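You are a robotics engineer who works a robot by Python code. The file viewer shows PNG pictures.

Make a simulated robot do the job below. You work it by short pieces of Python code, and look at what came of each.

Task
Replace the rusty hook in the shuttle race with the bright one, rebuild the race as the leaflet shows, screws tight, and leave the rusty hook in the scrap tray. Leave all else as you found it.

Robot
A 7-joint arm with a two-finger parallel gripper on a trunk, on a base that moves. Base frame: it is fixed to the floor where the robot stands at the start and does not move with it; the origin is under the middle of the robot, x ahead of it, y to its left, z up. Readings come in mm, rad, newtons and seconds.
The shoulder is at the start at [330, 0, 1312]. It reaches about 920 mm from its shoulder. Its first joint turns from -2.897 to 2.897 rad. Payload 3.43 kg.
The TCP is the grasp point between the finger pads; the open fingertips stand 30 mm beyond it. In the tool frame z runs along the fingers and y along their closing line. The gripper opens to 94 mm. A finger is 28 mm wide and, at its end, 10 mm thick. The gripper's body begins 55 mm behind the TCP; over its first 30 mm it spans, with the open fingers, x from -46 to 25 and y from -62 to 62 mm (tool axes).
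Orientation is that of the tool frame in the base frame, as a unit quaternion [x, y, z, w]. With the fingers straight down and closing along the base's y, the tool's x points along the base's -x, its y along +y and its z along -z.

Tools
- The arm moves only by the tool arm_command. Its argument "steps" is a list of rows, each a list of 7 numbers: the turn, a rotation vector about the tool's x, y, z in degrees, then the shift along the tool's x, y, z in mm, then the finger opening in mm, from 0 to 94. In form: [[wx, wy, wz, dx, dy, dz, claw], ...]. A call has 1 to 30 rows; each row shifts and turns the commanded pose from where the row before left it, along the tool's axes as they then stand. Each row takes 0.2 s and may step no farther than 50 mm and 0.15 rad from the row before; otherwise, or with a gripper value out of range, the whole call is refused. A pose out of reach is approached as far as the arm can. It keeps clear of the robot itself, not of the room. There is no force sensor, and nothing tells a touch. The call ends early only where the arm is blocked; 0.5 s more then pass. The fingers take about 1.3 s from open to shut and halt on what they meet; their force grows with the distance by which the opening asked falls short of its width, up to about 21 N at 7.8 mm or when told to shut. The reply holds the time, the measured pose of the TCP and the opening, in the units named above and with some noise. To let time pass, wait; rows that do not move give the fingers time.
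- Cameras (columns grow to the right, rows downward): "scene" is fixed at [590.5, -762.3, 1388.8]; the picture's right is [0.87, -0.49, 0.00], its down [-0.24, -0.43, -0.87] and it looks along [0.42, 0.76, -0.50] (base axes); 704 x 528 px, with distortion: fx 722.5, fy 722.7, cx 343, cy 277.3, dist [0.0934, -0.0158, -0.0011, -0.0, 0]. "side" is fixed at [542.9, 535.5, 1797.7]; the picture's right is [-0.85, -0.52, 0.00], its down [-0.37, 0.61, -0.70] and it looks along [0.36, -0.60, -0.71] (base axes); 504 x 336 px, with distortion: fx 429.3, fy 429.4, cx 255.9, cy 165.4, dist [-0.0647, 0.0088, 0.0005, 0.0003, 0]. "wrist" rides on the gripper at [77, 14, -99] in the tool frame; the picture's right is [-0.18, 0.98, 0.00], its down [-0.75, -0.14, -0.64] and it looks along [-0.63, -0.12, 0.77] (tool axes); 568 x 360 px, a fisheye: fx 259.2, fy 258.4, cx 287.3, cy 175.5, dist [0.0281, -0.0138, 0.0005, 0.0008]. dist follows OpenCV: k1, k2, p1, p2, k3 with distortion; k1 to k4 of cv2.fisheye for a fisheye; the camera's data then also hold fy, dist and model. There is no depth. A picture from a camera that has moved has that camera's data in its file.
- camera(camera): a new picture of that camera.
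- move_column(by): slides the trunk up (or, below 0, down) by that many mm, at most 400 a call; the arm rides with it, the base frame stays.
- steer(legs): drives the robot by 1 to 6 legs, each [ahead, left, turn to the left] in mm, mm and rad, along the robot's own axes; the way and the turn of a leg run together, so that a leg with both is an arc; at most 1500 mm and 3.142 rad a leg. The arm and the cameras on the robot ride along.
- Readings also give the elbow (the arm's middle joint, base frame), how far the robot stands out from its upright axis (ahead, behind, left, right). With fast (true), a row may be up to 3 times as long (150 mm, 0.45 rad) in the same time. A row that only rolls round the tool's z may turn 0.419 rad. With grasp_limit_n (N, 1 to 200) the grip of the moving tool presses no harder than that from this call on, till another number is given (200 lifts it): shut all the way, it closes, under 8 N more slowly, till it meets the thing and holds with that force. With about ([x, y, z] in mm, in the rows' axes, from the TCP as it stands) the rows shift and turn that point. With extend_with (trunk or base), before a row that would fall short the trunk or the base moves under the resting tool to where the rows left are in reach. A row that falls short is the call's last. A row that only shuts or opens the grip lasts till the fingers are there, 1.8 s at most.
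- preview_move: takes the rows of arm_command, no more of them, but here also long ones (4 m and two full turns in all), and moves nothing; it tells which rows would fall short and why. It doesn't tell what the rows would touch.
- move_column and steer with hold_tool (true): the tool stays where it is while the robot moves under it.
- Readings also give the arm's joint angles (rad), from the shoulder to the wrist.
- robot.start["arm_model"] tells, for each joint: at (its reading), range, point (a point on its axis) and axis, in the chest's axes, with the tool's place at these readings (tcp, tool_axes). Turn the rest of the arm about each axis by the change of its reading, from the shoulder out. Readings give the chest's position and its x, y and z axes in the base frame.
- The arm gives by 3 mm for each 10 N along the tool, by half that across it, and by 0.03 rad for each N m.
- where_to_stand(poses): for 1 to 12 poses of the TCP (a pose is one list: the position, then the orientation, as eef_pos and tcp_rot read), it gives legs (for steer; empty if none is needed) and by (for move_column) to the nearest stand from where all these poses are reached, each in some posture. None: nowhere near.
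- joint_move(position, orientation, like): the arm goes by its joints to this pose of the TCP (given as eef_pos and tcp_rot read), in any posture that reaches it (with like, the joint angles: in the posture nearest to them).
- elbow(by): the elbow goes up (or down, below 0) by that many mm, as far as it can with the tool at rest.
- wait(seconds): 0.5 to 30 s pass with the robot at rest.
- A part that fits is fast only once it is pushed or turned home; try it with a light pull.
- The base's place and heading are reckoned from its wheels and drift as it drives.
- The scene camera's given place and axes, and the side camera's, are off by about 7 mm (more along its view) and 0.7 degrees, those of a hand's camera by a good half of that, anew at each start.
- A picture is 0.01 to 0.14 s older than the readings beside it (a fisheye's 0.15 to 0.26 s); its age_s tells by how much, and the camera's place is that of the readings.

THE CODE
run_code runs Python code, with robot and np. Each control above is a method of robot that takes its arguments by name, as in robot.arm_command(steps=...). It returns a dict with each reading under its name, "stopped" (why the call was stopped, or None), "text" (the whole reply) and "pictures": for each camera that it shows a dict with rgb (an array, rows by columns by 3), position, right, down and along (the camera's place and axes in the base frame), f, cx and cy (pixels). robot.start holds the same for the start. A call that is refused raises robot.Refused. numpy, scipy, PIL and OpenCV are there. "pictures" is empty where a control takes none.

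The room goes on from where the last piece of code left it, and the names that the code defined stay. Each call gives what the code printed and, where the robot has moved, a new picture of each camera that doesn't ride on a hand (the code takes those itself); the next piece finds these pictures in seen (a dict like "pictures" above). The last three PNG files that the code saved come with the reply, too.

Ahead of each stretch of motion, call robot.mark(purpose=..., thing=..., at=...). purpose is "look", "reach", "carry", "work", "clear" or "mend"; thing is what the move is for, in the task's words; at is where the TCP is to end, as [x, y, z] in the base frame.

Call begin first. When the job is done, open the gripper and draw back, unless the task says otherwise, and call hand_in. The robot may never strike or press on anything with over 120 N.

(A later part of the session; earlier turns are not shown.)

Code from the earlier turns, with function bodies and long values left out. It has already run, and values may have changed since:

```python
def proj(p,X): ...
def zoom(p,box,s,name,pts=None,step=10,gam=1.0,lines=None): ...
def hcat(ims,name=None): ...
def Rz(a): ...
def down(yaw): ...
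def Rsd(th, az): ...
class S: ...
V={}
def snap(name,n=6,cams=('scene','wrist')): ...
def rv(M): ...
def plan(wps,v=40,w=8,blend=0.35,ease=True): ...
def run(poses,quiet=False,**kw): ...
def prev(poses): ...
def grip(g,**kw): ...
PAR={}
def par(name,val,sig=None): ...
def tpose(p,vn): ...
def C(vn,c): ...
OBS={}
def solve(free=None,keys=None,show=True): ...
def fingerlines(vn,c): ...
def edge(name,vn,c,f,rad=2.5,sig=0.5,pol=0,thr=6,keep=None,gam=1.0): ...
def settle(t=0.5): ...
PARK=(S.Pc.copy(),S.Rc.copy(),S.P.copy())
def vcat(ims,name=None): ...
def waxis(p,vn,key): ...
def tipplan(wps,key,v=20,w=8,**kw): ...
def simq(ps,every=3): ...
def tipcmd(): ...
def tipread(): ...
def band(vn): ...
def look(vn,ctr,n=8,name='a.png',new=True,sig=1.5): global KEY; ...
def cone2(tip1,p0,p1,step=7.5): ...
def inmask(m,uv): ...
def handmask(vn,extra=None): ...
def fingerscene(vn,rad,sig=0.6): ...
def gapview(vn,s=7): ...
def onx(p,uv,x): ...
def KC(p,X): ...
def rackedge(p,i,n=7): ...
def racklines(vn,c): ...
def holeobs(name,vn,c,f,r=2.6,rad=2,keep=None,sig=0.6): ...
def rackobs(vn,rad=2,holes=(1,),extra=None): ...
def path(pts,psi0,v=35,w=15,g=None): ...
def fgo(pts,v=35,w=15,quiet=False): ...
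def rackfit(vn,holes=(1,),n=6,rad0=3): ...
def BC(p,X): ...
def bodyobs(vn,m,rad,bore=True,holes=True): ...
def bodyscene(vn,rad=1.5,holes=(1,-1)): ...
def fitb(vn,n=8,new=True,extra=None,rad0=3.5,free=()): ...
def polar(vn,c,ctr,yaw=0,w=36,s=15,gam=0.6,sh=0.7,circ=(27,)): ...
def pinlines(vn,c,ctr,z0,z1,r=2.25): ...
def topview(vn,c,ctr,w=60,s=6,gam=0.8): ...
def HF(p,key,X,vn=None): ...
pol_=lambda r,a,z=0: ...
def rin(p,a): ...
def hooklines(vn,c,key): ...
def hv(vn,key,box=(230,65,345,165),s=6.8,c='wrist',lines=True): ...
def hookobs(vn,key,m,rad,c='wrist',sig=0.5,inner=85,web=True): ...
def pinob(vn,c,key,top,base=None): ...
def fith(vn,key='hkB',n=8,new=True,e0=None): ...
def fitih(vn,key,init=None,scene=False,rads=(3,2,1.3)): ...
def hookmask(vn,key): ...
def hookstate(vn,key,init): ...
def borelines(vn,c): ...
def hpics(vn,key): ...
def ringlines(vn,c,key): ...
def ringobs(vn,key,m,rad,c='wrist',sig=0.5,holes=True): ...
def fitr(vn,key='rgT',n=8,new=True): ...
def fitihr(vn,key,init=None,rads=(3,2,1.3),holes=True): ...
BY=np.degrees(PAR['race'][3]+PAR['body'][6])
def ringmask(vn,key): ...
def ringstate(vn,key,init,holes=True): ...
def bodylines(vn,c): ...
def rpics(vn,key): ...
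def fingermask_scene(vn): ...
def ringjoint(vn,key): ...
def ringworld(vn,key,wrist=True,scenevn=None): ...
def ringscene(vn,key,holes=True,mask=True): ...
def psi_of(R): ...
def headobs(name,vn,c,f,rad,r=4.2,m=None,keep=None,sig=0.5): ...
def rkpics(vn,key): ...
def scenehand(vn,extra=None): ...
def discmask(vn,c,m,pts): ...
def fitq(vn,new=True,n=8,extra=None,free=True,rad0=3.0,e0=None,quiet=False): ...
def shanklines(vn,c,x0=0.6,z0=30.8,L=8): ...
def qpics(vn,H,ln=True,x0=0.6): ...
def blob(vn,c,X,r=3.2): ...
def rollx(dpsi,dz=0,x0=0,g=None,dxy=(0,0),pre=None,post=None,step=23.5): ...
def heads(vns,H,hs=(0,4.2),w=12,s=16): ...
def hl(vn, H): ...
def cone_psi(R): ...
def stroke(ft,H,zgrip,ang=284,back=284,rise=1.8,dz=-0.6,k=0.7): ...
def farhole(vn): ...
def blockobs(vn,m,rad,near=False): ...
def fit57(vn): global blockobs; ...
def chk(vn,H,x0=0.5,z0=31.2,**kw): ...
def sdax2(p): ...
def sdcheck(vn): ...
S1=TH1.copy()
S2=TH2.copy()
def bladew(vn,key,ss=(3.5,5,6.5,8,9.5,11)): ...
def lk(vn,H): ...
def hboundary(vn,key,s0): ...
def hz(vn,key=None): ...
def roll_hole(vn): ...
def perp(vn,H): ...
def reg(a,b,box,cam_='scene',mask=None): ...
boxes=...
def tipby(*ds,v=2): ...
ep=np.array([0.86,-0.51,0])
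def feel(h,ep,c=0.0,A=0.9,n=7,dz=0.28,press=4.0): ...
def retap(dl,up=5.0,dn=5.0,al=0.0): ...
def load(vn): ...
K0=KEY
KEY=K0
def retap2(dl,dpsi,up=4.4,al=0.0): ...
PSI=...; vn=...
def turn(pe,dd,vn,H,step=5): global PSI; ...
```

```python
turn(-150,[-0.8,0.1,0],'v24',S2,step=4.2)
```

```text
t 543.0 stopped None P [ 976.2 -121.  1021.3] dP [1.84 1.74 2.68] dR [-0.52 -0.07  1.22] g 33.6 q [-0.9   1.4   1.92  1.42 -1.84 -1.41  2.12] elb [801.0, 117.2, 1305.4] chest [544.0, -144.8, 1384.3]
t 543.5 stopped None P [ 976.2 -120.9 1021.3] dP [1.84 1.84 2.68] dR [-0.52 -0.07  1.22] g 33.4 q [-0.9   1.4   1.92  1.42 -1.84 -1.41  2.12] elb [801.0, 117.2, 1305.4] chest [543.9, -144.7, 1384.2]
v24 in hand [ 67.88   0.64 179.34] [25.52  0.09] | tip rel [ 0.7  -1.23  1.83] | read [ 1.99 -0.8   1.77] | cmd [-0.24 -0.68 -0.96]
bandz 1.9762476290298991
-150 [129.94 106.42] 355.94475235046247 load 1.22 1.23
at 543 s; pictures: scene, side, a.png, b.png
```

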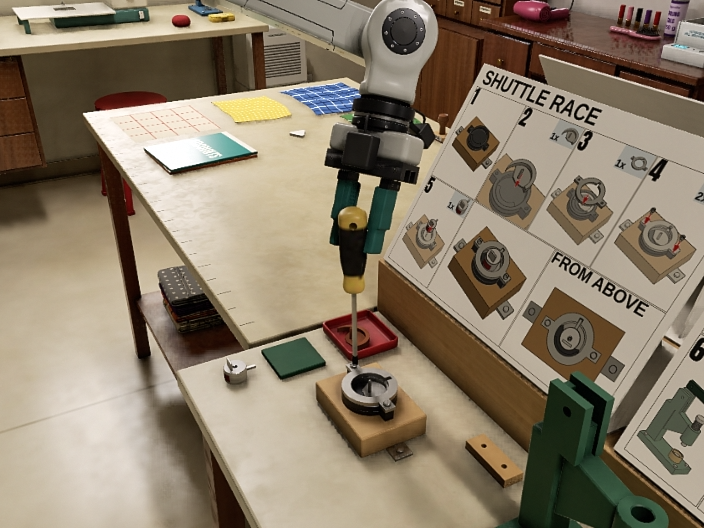

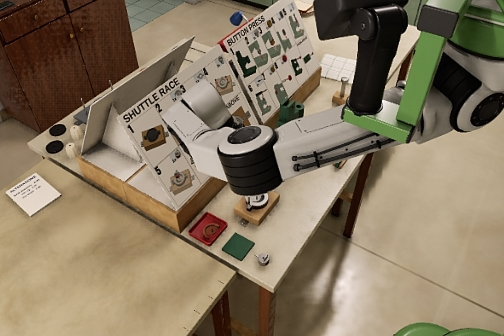

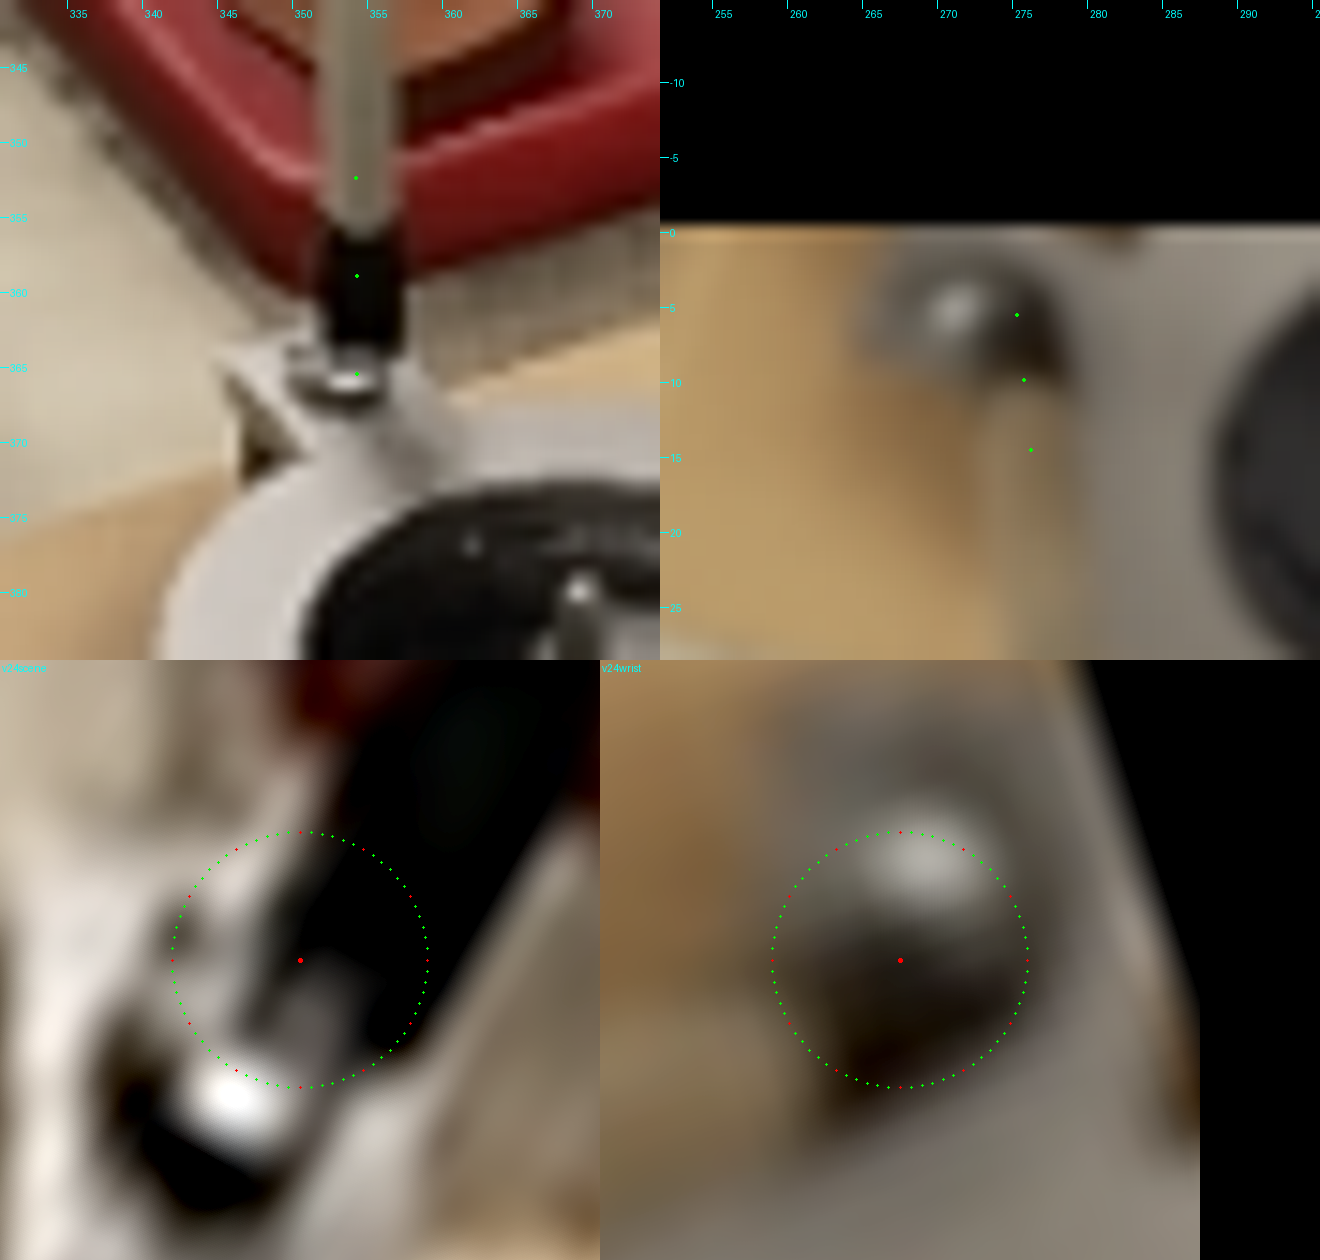

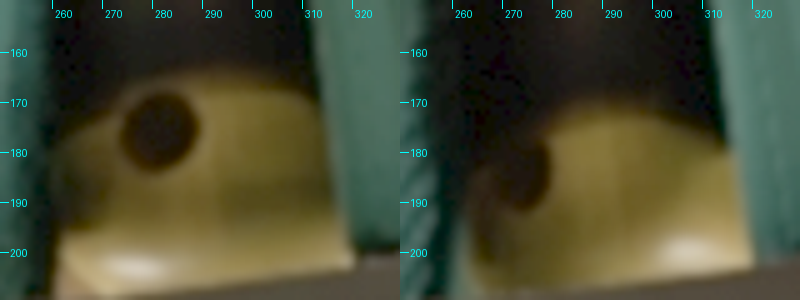

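```python
t0=tipcmd(); R1=Rz(1.5)@S.Rc
ps=tipplan([(t0+[0.2,-0.2,3.0],R1,0,3),(t0+[0.3,-0.3,9],R1,0,5),(t0+[-4,3,20],Rz(8)@S.Rc,0,10)],KEY,w=5)
robot.mark(purpose="carry",thing="screwdriver back to its place",at=[867,-260,811])
run(ps); settle()
for it in range(3): look('w1',S2,new=(it==0),sig=3)
cm=C('w1','scene'); t,d=waxis(PAR,'w1',KEY); ax=[t+d*s for s in range(0,215,10)]
hcat([zoom(V['w1']['scene'],(315,170,410,420),4,None,gam=0.7,pts=proj(cm,ax)),zoom(V['w1']['wrist'],(215,0,345,220),4.5,None,gam=0.6,pts=proj(C('w1','wrist'),ax)),vcat([polar('w1','scene',H+[0,0,4.2],w=8,s=30,circ=(4.25,),gam=1) for H in (S2,S1)])],'a.png')
```

```text
t 545.1 stopped None P [ 969.5 -116.9 1037.9] dP [ 0.19  1.37 -0.72] dR [0.05 0.55 0.16] g 33.4 q [-0.95  1.41  1.9   1.49 -1.85 -1.4   1.99] elb [788.6, 128.2, 1310.8] chest [544.3, -144.7, 1384.1]
t 545.6 stopped None P [ 969.3 -116.5 1037.9] dP [-0.01  1.77 -0.72] dR [0.05 0.55 0.16] g 33.4 q [-0.95  1.41  1.9   1.49 -1.85 -1.4   1.99] elb [787.5, 129.5, 1313.2] chest [544.2, -144.7, 1384.1]
w1 in hand [ 68.34   0.59 179.25] [25.78  0.05] | tip rel [-5.41  3.85 18.17] | read [-5.74  4.55 18.29] | cmd [-3.91  2.63 18.92]
w1 in hand [ 68.56   0.58 179.19] [25.89  0.04] | tip rel [-5.28  3.98 18.12] | read [-5.58  4.7  18.26] | cmd [-3.74  2.78 18.89]
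w1 in hand [ 68.58   0.56 179.15] [25.9   0.02] | tip rel [-5.27  4.   18.11] | read [-5.55  4.73 18.29] | cmd [-3.72  2.82 18.92]
at 546 s; pictures: scene, side, a.png
```

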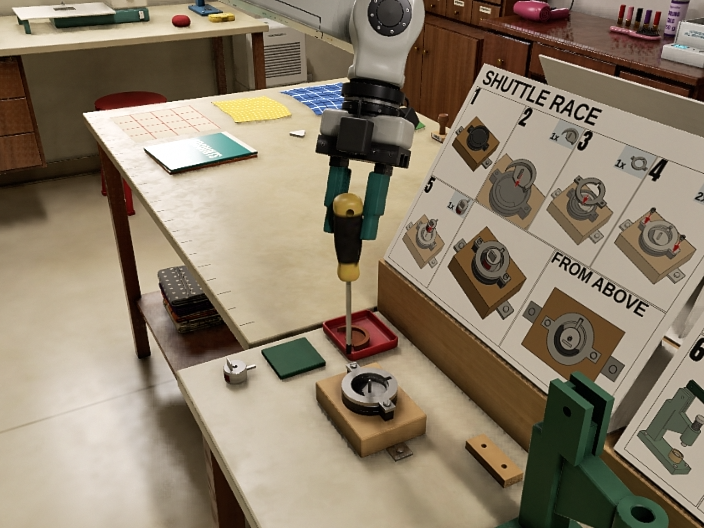

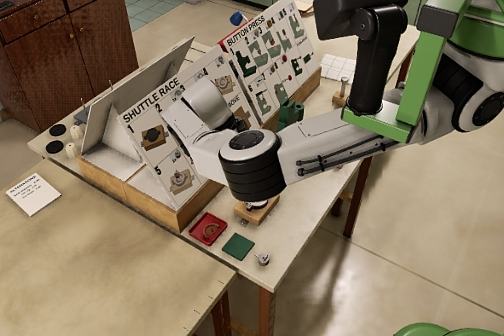

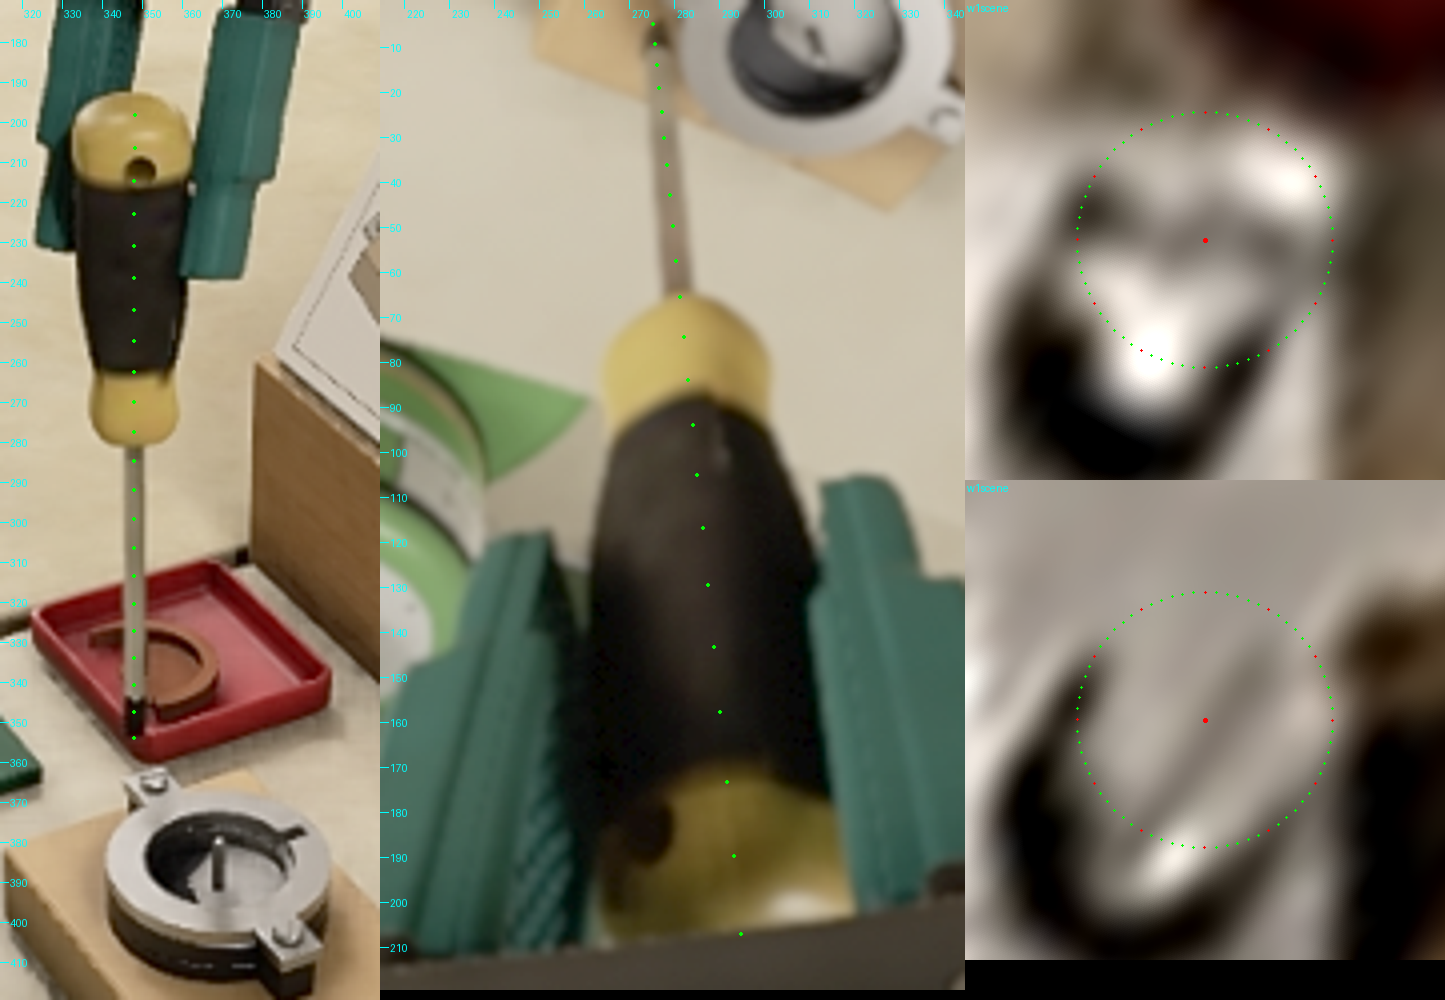

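```python
boxes.update({'far head':(349,364,357,370),'pin top':(366,377,372,383),'pin foot':(366,389,372,395),'far lug end':(344,363,350,368),'notch':(383,374,392,381)})
for nme,b in boxes.items(): print(f'{nme:18s}',*[reg('d1',k,b) for k in ('u26','v13','w1')])
box=(338,356,402,424); k0='s6' if 's6' in V else 'd1'
vcat([hcat([zoom(V[k]['scene'],box,11,None,gam=0.7) for k in ('d1','w1')])],'a.png')
```

```text
left rim           [ 0.09 -0.47] [ 0.12 -0.52] [ 0.12 -0.66]
front top edge     [-0.27 -0.5 ] [-1.59 -0.6 ] [-0.51 -0.37]
front bottom edge  [2.1  0.24] [1.65 0.21] [2.39 0.29]
inner front        [ 0.32 -0.35] [ 0.1  -0.49] [1.01 0.01]
near lug           [-0.04 -0.28] [ 0.08 -0.2 ] [-0.01 -0.16]
near lug end       [-0.08 -0.44] [ 0.36 -0.62] [-0.04 -0.46]
far lug            [ 0.18 -0.53] [ 0.23 -0.49] [ 0.27 -0.45]
right rim          [-0.1  -0.07] [-0.05 -0.23] [-0.74  1.3 ]
body base          [0.19 0.03] [0.15 0.03] [ 0.1 -0. ]
body lug base      [ 0.01 -0.04] [-0.07  0.01] [ 0.07 -0.06]
inner back         [-0.13 -0.43] [ 0.58 -0.5 ] [-0.04 -0.43]
head               [0.14 0.05] [0.56 0.78] [0.2  0.11]
far head           [ 0.12 -0.13] [0.39 0.23] [0.2  0.25]
pin top            [ 0.01 -0.53] [ 0.01 -0.46] [ 0.02 -0.6 ]
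pin foot           [-0.03 -0.75] [-0.52 -0.03] [-0.03 -0.66]
far lug end        [ 0.17 -0.55] [ 0.24 -0.5 ] [ 0.24 -0.47]
notch              [ 0.48 -0.35] [ 1.25 -0.25] [ 1.36 -0.17]
at 546 s; pictures: a.png
```

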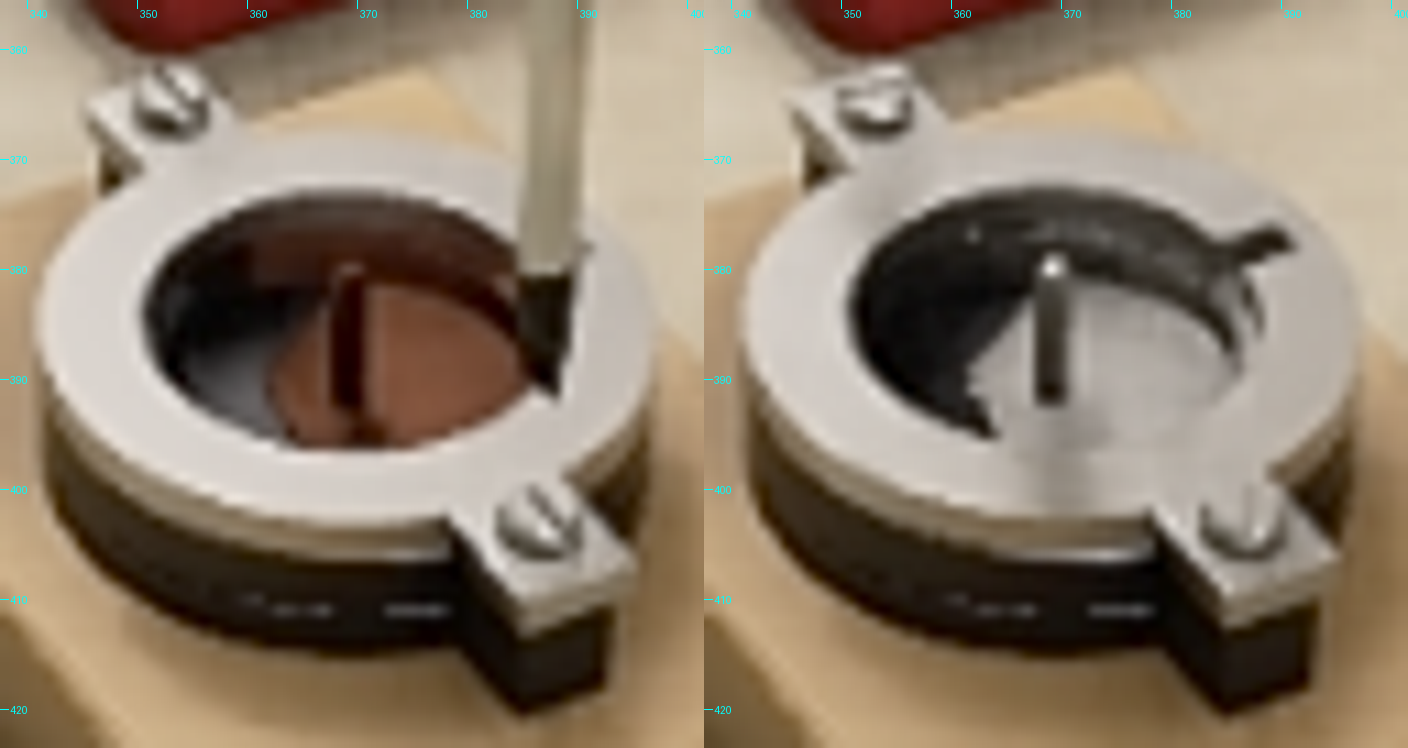

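```python
tipE=V['u2']['P']+V['u2']['Rc']@np.array([56.5,-1.8,185.0]); TH2_=24+np.degrees(PAR[KEY][3])-20.6; print(tipE,TH2_)
t0=tipcmd()
ps=tipplan([([935,-122,866],Rz(-25)@Rsd(TH2_+78,89),0),([888,-103,852],Rsd(TH2_+45,89),0),(tipE+[0,-3,26],Rsd(TH2_+8,90),0),(tipE+[0,0,7],Rsd(TH2_+0.5,90),0,9)],KEY)
prev(ps); simq(ps,3)
robot.mark(purpose="carry",thing="screwdriver back to its place",at=[float(a) for a in tipE-Rsd(TH2_,90)@PAR[KEY][:3]])
run(ps); settle(); snap('w2',6)
print('tip read',tipread(),'target',tipE); sdcheck('w2')
```

```text
[865.1  -68.71 784.37] 29.297909471135874
every row is in reach
0 [ 965. -119. 1041.] [-0.97  1.42  1.9   1.53 -1.83 -1.37  1.92] 0.0 [ 781.  135. 1316.] [1070.   17. 1191.]
3 [ 930. -134. 1056.] [-1.07  1.49  1.92  1.82 -1.7  -1.19  1.36] 0.0 [ 752.  161. 1340.] [1019.   -8. 1223.]
6 [ 899. -183. 1036.] [-0.82  1.58  2.    1.99 -1.41 -1.21  0.58] 0.0 [ 822.  103. 1373.] [ 997. -152. 1239.]
9 [ 883. -226.  991.] [-0.46  1.51  2.1   1.89 -1.3  -1.45  0.08] 0.0 [ 889.   -9. 1345.] [ 982. -291. 1185.]
12 [ 869. -253.  901.] [-0.08  1.3   2.25  1.46 -1.31 -1.66  0.01] 0.0 [ 896. -145. 1263.] [ 969. -395. 1049.]
15 [ 865. -258.  828.] [ 0.17  1.09  2.3   0.99 -1.31 -1.74  0.13] 0.0 [ 852. -225. 1189.] [ 964. -427.  945.]
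16 [ 865. -258.  821.] [ 0.19  1.06  2.3   0.93 -1.31 -1.75  0.15] 0.0 [ 845. -232. 1182.] [ 963. -429.  936.]
t 549.4 stopped None P [ 862.7 -257.2  820.3] dP [-1.84  1.06 -0.58] dR [-0.29  0.48 -0.19] g 33.0 q [ 0.13  1.02  2.2   0.96 -1.19 -1.81  0.16] elb [841.6, -218.5, 1172.9] chest [545.8, -145.2, 1381.9]
t 549.9 stopped None P [ 863.7 -255.7  820.1] dP [-0.84  2.56 -0.78] dR [-0.04  0.27  0.34] g 33.0 q [ 0.13  1.02  2.2   0.95 -1.19 -1.82  0.16] elb [845.6, -217.1, 1170.6] chest [545.8, -145.3, 1381.8]
tip read [862.99 -66.18 790.46] target [865.1  -68.71 784.37]
at 550 s; pictures: scene, side, a.png
```

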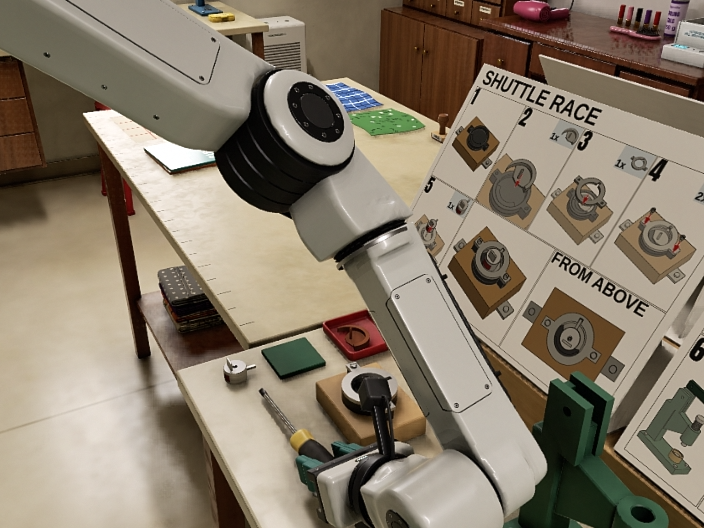

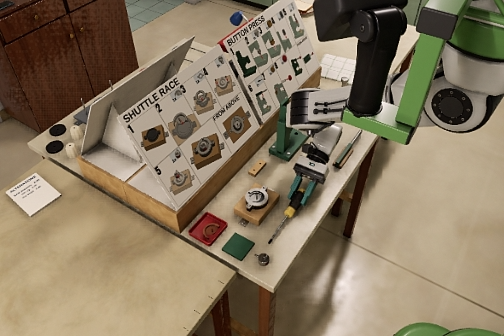

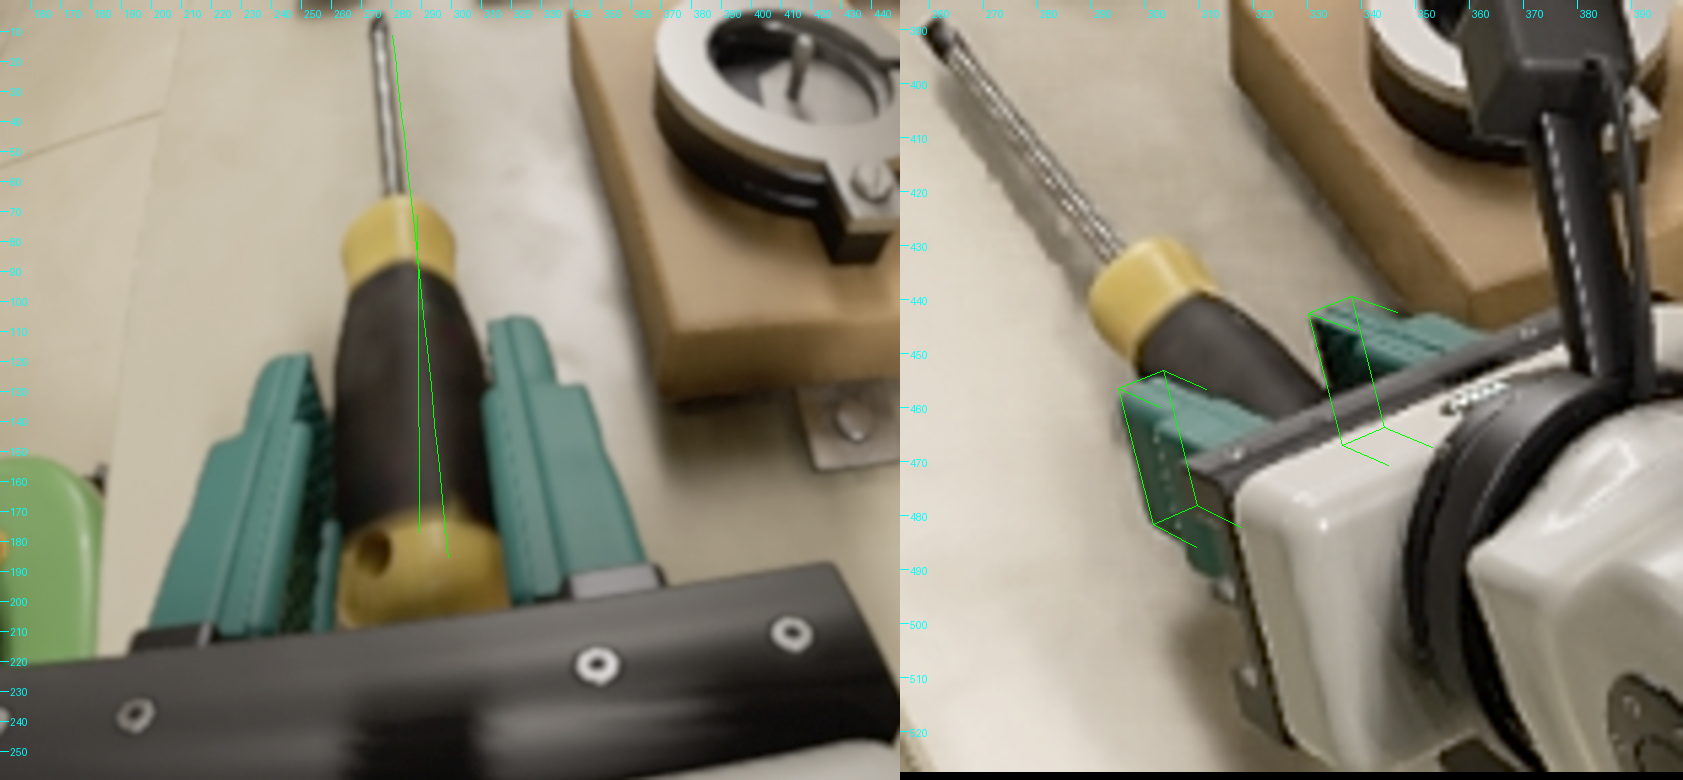

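```python
run(tipplan([(tipcmd()+[1.6,-2.0,-6.0],Rsd(TH2_,90),0)],KEY,v=3)); print(tipread())
if tipread()[2]>785.6: run(tipplan([(tipcmd()+[0,0,784.6-tipread()[2]],None,0)],KEY,v=2)); print(tipread())
robot.mark(purpose="clear",thing="screwdriver",at=[float(a) for a in S.Pc+[0,-5,45]])
grip(50); settle(); snap('w3',4); sdcheck('w3')
print(PARK[0],PARK[2],np.degrees(rv(PARK[1]@down(-91.8).T)),PAR['case'],PAR.get('caseT'))
print([ (k,V[k]['P'],V[k]['g']) for k in ('case_grip','s4','s5','s6')])
```

```text
t 551.1 stopped None P [ 865.  -259.4  814.2] dP [-1.14  1.11  0.97] dR [0.48 0.5  0.11] g 33.0 q [ 0.17  1.    2.19  0.89 -1.19 -1.82  0.19] elb [840.7, -226.1, 1162.3] chest [545.5, -145.1, 1382.1]
[864.97 -69.38 787.92]
t 552.0 stopped None P [ 865.3 -259.7  814. ] dP [-0.84  0.81  4.09] dR [0.88 0.68 0.12] g 33.0 q [ 0.17  1.    2.19  0.87 -1.19 -1.82  0.2 ] elb [834.4, -226.5, 1164.4] chest [544.6, -144.0, 1381.7]
[865.16 -69.5  789.05]
t 553.3 stopped None P [ 865.5 -260.5  809.2] dP [-0.64  0.01 -0.71] dR [0.11 0.5  0.11] g 50.2 q [ 0.17  0.99  2.19  0.87 -1.18 -1.81  0.2 ] elb [835.3, -225.7, 1162.8] chest [545.3, -143.3, 1381.6]
t 553.8 stopped None P [ 865.3 -260.4  809. ] dP [-0.84  0.11 -0.91] dR [0.18 0.49 0.29] g 50.2 q [ 0.17  0.99  2.19  0.87 -1.18 -1.81  0.2 ] elb [836.0, -228.2, 1161.1] chest [545.2, -143.2, 1381.7]
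[850.  -15.  822.5] [847.6 -17.4 822.4] [0. 0. 0.] [ 962.35 -169.12  835.3    14.96] [ 0.44  0.05 24.35 14.7  17.87]
[('case_grip', array([ 956.5, -170. ,  866.7]), 1.9), ('s4', array([ 957.5, -169.7,  916.2]), 0.4), ('s5', array([ 964.6, -170.9,  907.2]), 27.8), ('s6', array([847.6, -17.3, 825. ]), 27.8)]
at 554 s; pictures: scene, side, a.png
```

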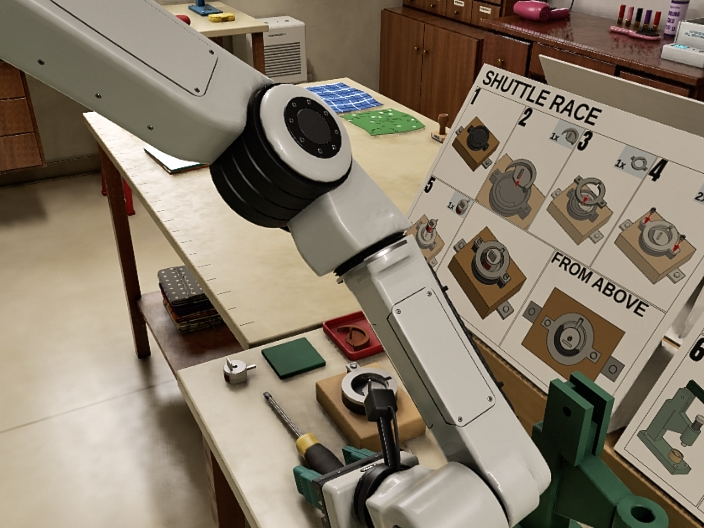

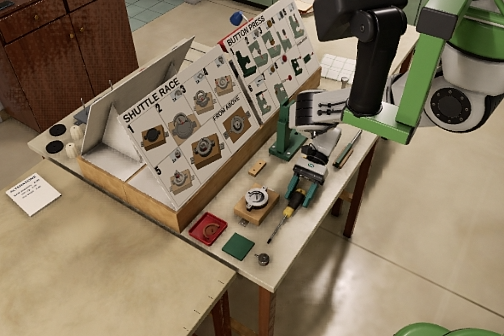

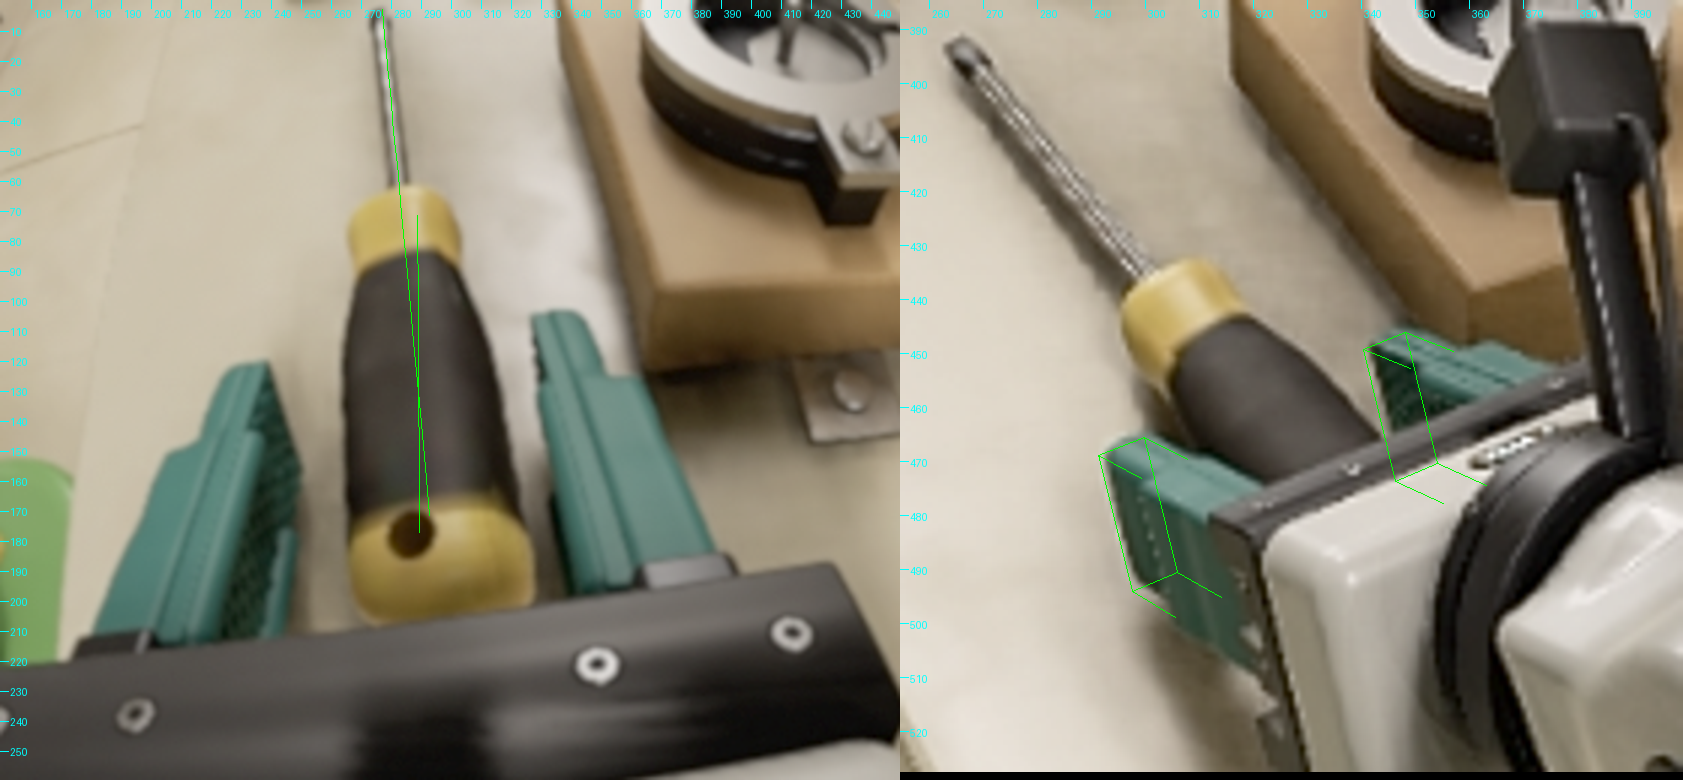

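```python
a=hcat([zoom(V[k]['wrist'],(190,60,390,260),2.6,None,gam=0.7) for k in ('s4','s5','s6')])
k0=[k for k in ('s3','s2','s1') if 'scene' in V[k]][0]
b=hcat([zoom(V['w3']['scene'],(215,350,265,395),10,None,gam=0.7),zoom(V['s7']['scene'],(215,350,265,395),10,None,gam=0.7),zoom(V['s4']['scene'],(340,355,400,400),10,None,gam=0.7)])
vcat([a,b],'a.png')
print(reg('s7','w3',(220,355,258,388)))
ps=plan([(S.Pc+[0,-4,42],None,50,14),([858,-170,885],Rsd(62,90),46),([850,-40,872],down(-91.8),44),([849.3,-17,856],down(-91.8),44,14)],v=35,w=8)
prev(ps); simq(ps,3)
```

```text
[0.   0.01]
every row is in reach
0 [ 866. -261.  815.] [ 0.17  1.01  2.18  0.89 -1.18 -1.81  0.18] 0.0 [ 837. -225. 1165.] [ 964. -431.  931.]
3 [ 866. -259.  852.] [ 0.08  1.09  2.19  1.1  -1.2  -1.86  0.11] 0.0 [ 860. -199. 1191.] [ 965. -428.  968.]
6 [ 860. -195.  876.] [-0.33  1.25  2.24  1.62 -1.12 -1.6   0.03] 0.0 [ 880.  -58. 1243.] [ 960. -315. 1042.]
9 [ 854. -108.  879.] [-0.78  1.39  2.32  1.86 -1.02 -1.19  0.24] 0.0 [ 819.   92. 1289.] [ 951. -139. 1083.]
12 [850. -30. 865.] [-1.08  1.46  2.42  1.79 -1.18 -0.79  0.68] 0.0 [ 739.  167. 1311.] [ 930.   30. 1070.]
14 [849. -17. 856.] [-1.1   1.45  2.44  1.75 -1.19 -0.77  0.72] 0.0 [ 733.  170. 1308.] [ 926.   47. 1061.]
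at 554 s; pictures: scene, side, a.png
```

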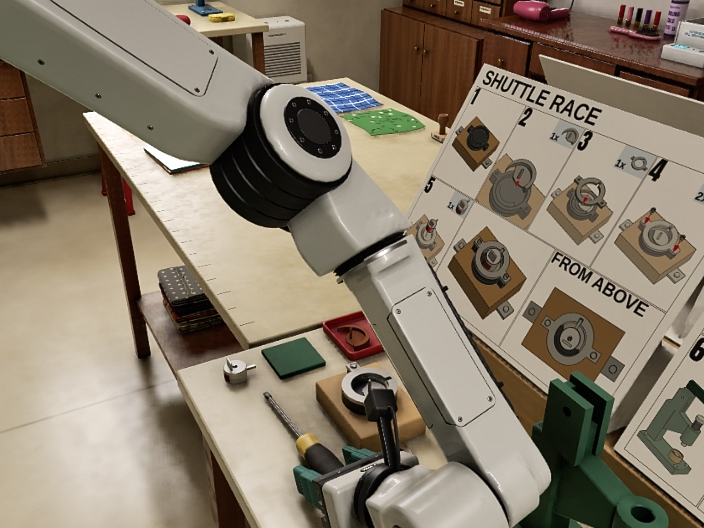

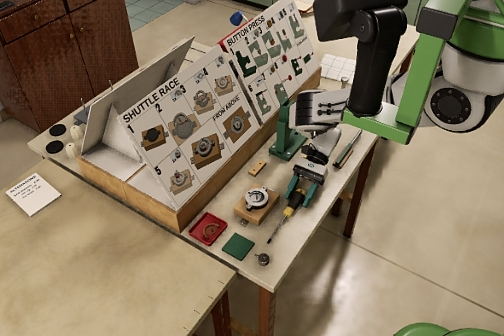

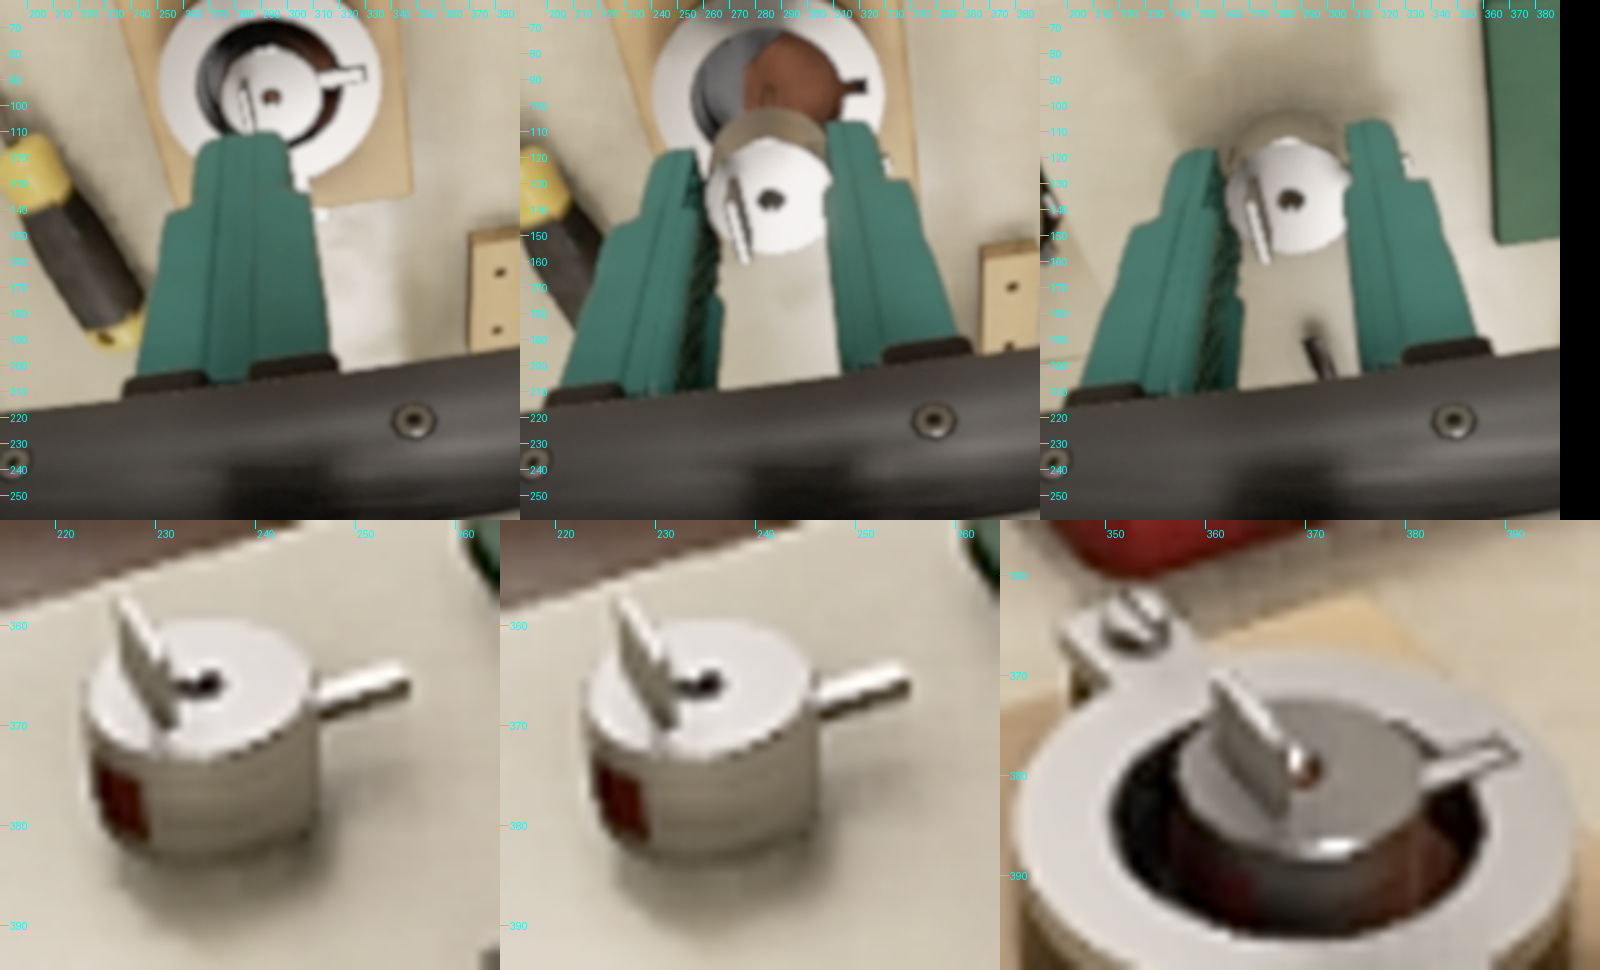

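```python
ps=plan([(S.Pc+[0,-4,42],None,50,14),([858,-170,885],Rsd(62,90),46),([850,-40,868],down(-91.8),44),([849.3,-17,843],down(-91.8),44,12)],v=35,w=8)
run(ps[:4],quiet=True)
robot.mark(purpose="reach",thing="bobbin case",at=[849,-17.5,822.5])
run(ps[4:]); settle(); S.psi=-91.8
snap('c1',8)
hcat([zoom(V['c1']['wrist'],(220,50,360,190),6,None,gam=0.7),zoom(V['c1']['scene'],(195,300,280,395),8,None,gam=0.7,lines=fingerlines('c1','scene'))],'a.png')
```

```text
t 557.8 stopped None P [849.9 -16.  844.1] dP [0.6 1.  1.1] dR [-0.24  0.41  0.18] g 44.1 q [-1.25  1.3   2.31  1.72 -1.11 -0.93  0.86] elb [686.1, 179.7, 1260.5] chest [544.8, -144.8, 1384.0]
t 558.3 stopped None P [850.  -16.1 844.3] dP [0.7 0.9 1.3] dR [-0.15  0.49  0.18] g 44.1 q [-1.25  1.3   2.31  1.72 -1.11 -0.93  0.85] elb [686.1, 179.7, 1260.5] chest [544.9, -144.9, 1383.9]
at 558 s; pictures: scene, side, a.png
```

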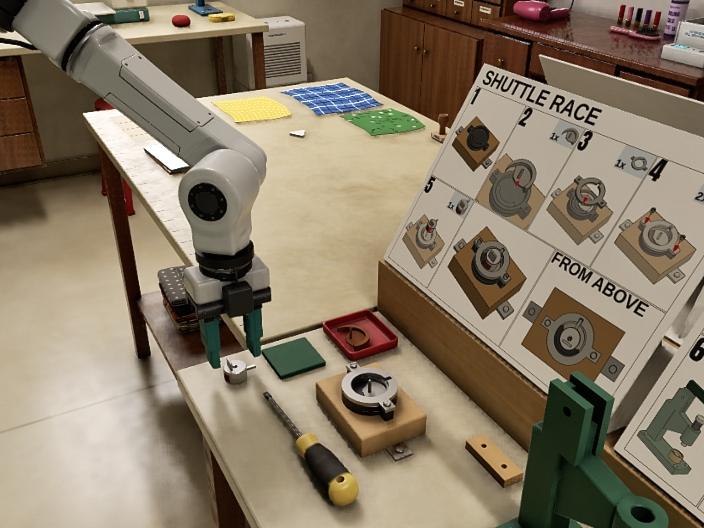

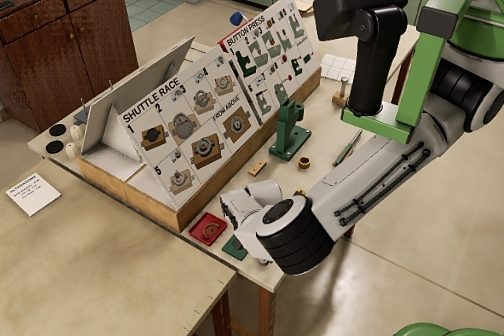

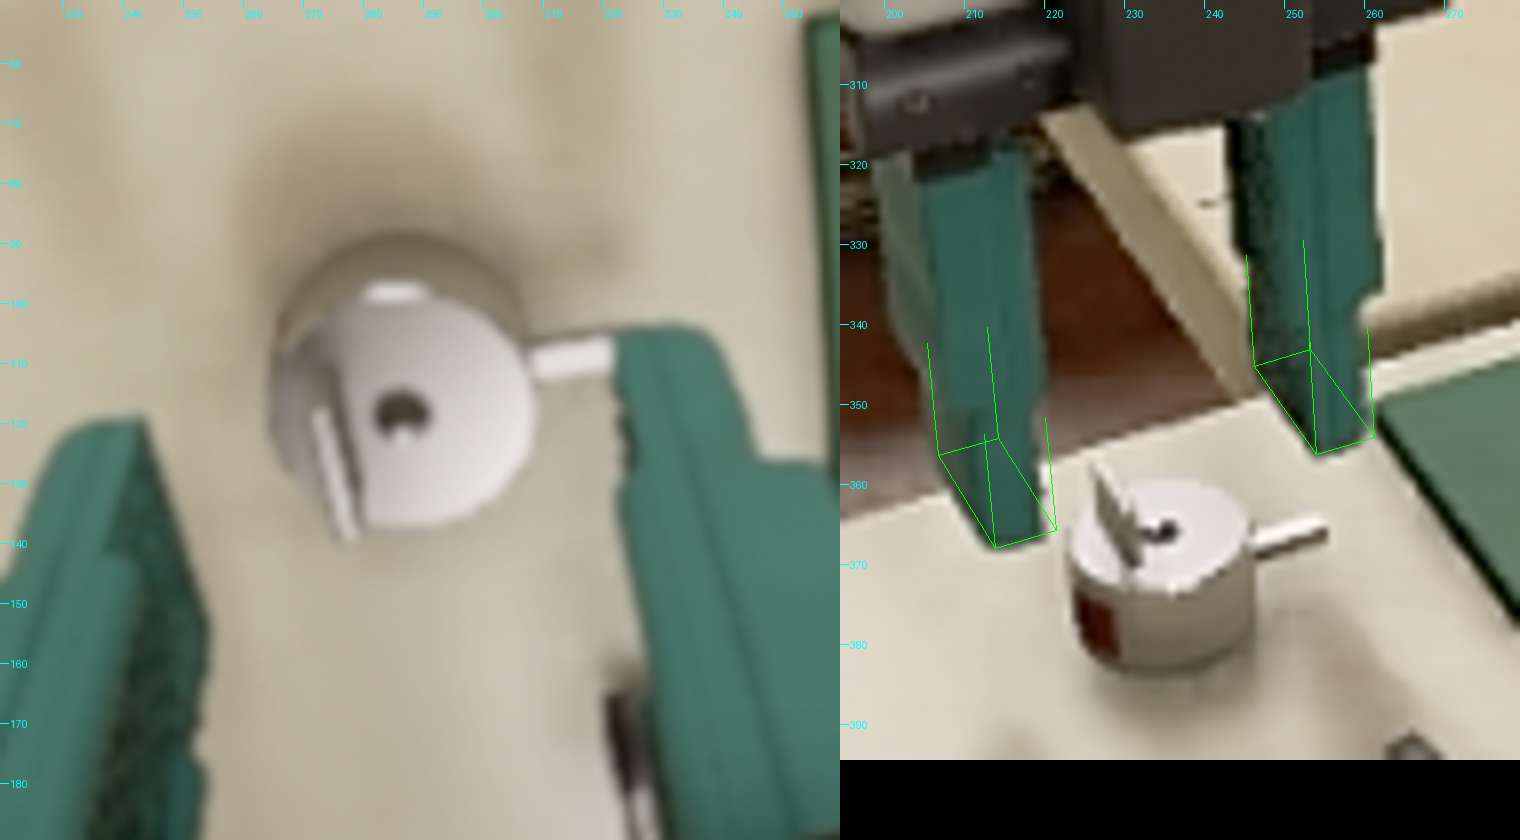

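```python
par('csr',[14.8,3.0],[.3,.3])
def caseobs(vn,f,rad,mw=None,ms=None,hole=True):
    """f(p,X): points of the case (origin at the middle of its top) in the world"""
    a=np.arange(0,360,10.); dif=lambda a,b:np.abs((a-b+180)%360-180)
    for c,m in (('wrist',mw),('scene',ms)):
        cm=C(vn,c); O=f(PAR,[[0,0,0]])[0]; az=np.degrees(np.arctan2(*(cm['position']-O)[1::-1]))
        g=lambda p:f(p,pol_(p['csr'][0],a)); k=(dif(a,az)>95)&(dif(a,180)>(48 if c=='wrist' else 0))&(dif(a,0)>14)
        if c=='scene': k&=dif(a,115)>22
        if m is not None: k&=~inmask(m,proj(cm,g(PAR)))
        edge('cst',vn,c,g,rad,0.5,keep=k,thr=3,gam=0.8)
        g2=lambda p:f(p,pol_(p['csr'][0],a,-17.9)); k2=(dif(a,az)<70)
        if m is not None: k2&=~inmask(m,proj(cm,g2(PAR)))
        edge('csb',vn,c,g2,rad,0.9,keep=k2,thr=3,gam=0.8)
        if hole and c=='wrist':
            b=np.arange(0,360,20.); edge('csh',vn,c,lambda p:f(p,pol_(p['csr'][1],b)),rad,0.4,keep=dif(b,az+180)>35,thr=3)
def caselines(vn,c,f):
    cm=C(vn,c); a=np.arange(0,361,10.)
    return [proj(cm,f(PAR,X)) for X in (pol_(PAR['csr'][0],a),pol_(PAR['csr'][0],a,-17.9),pol_(PAR['csr'][1],a),np.array([[15,1.8,-6.9],[28,1.8,-6.9],[28,-1.8,-6.9],[15,-1.8,-6.9]]))]
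vn='c1'; par('e_c1',np.zeros(6),[1.5,1.5,1.5,.004,.004,.004]); par('cs',[848.5,-17.7,798.4,0,0,np.radians(BY)],[3,3,.4,.001,.001,.001]); fW=lambda p,X:HF(p,'cs',X)
for k in [k for k in OBS if k[1]==vn]: del OBS[k]
for rad in (4,2.5,1.5):
    caseobs(vn,fW,rad,handmask(vn)); fingerscene(vn,min(rad,2)); solve(['e_c1','cs','csr'],[k for k in OBS if k[1]==vn],show=rad<2)
P,R=tpose(PAR,vn); print('case in tool',(PAR['cs'][:3]-P)@R,'world offset',PAR['cs'][:3]-P,'true-cmd',P-S.Pc)
hcat([zoom(V['c1']['wrist'],(250,80,340,150),9,None,gam=0.7,lines=caselines(vn,'wrist',fW)),zoom(V['c1']['scene'],(205,345,265,395),12,None,gam=0.7,lines=caselines(vn,'scene',fW)+fingerlines('c1','scene'))],'a.png')
```

```text
rms 0.6
e_c1 (array([-1.7 , -2.3 ,  0.71]), array([-0.14, -0.11, -0.16])) +- [0.24 0.56 0.47]
cs (array([848.21, -18.08, 798.27]), array([ 0.01, -0.  , -1.78])) +- [0.24 0.56 0.38]
csr [14.63  2.97] +- [0.1  0.07]
case in tool [ 0.56  0.2  46.73] world offset [ -0.09   0.31 -46.74] true-cmd [-1.   -1.4   2.01]
at 558 s; pictures: a.png
```

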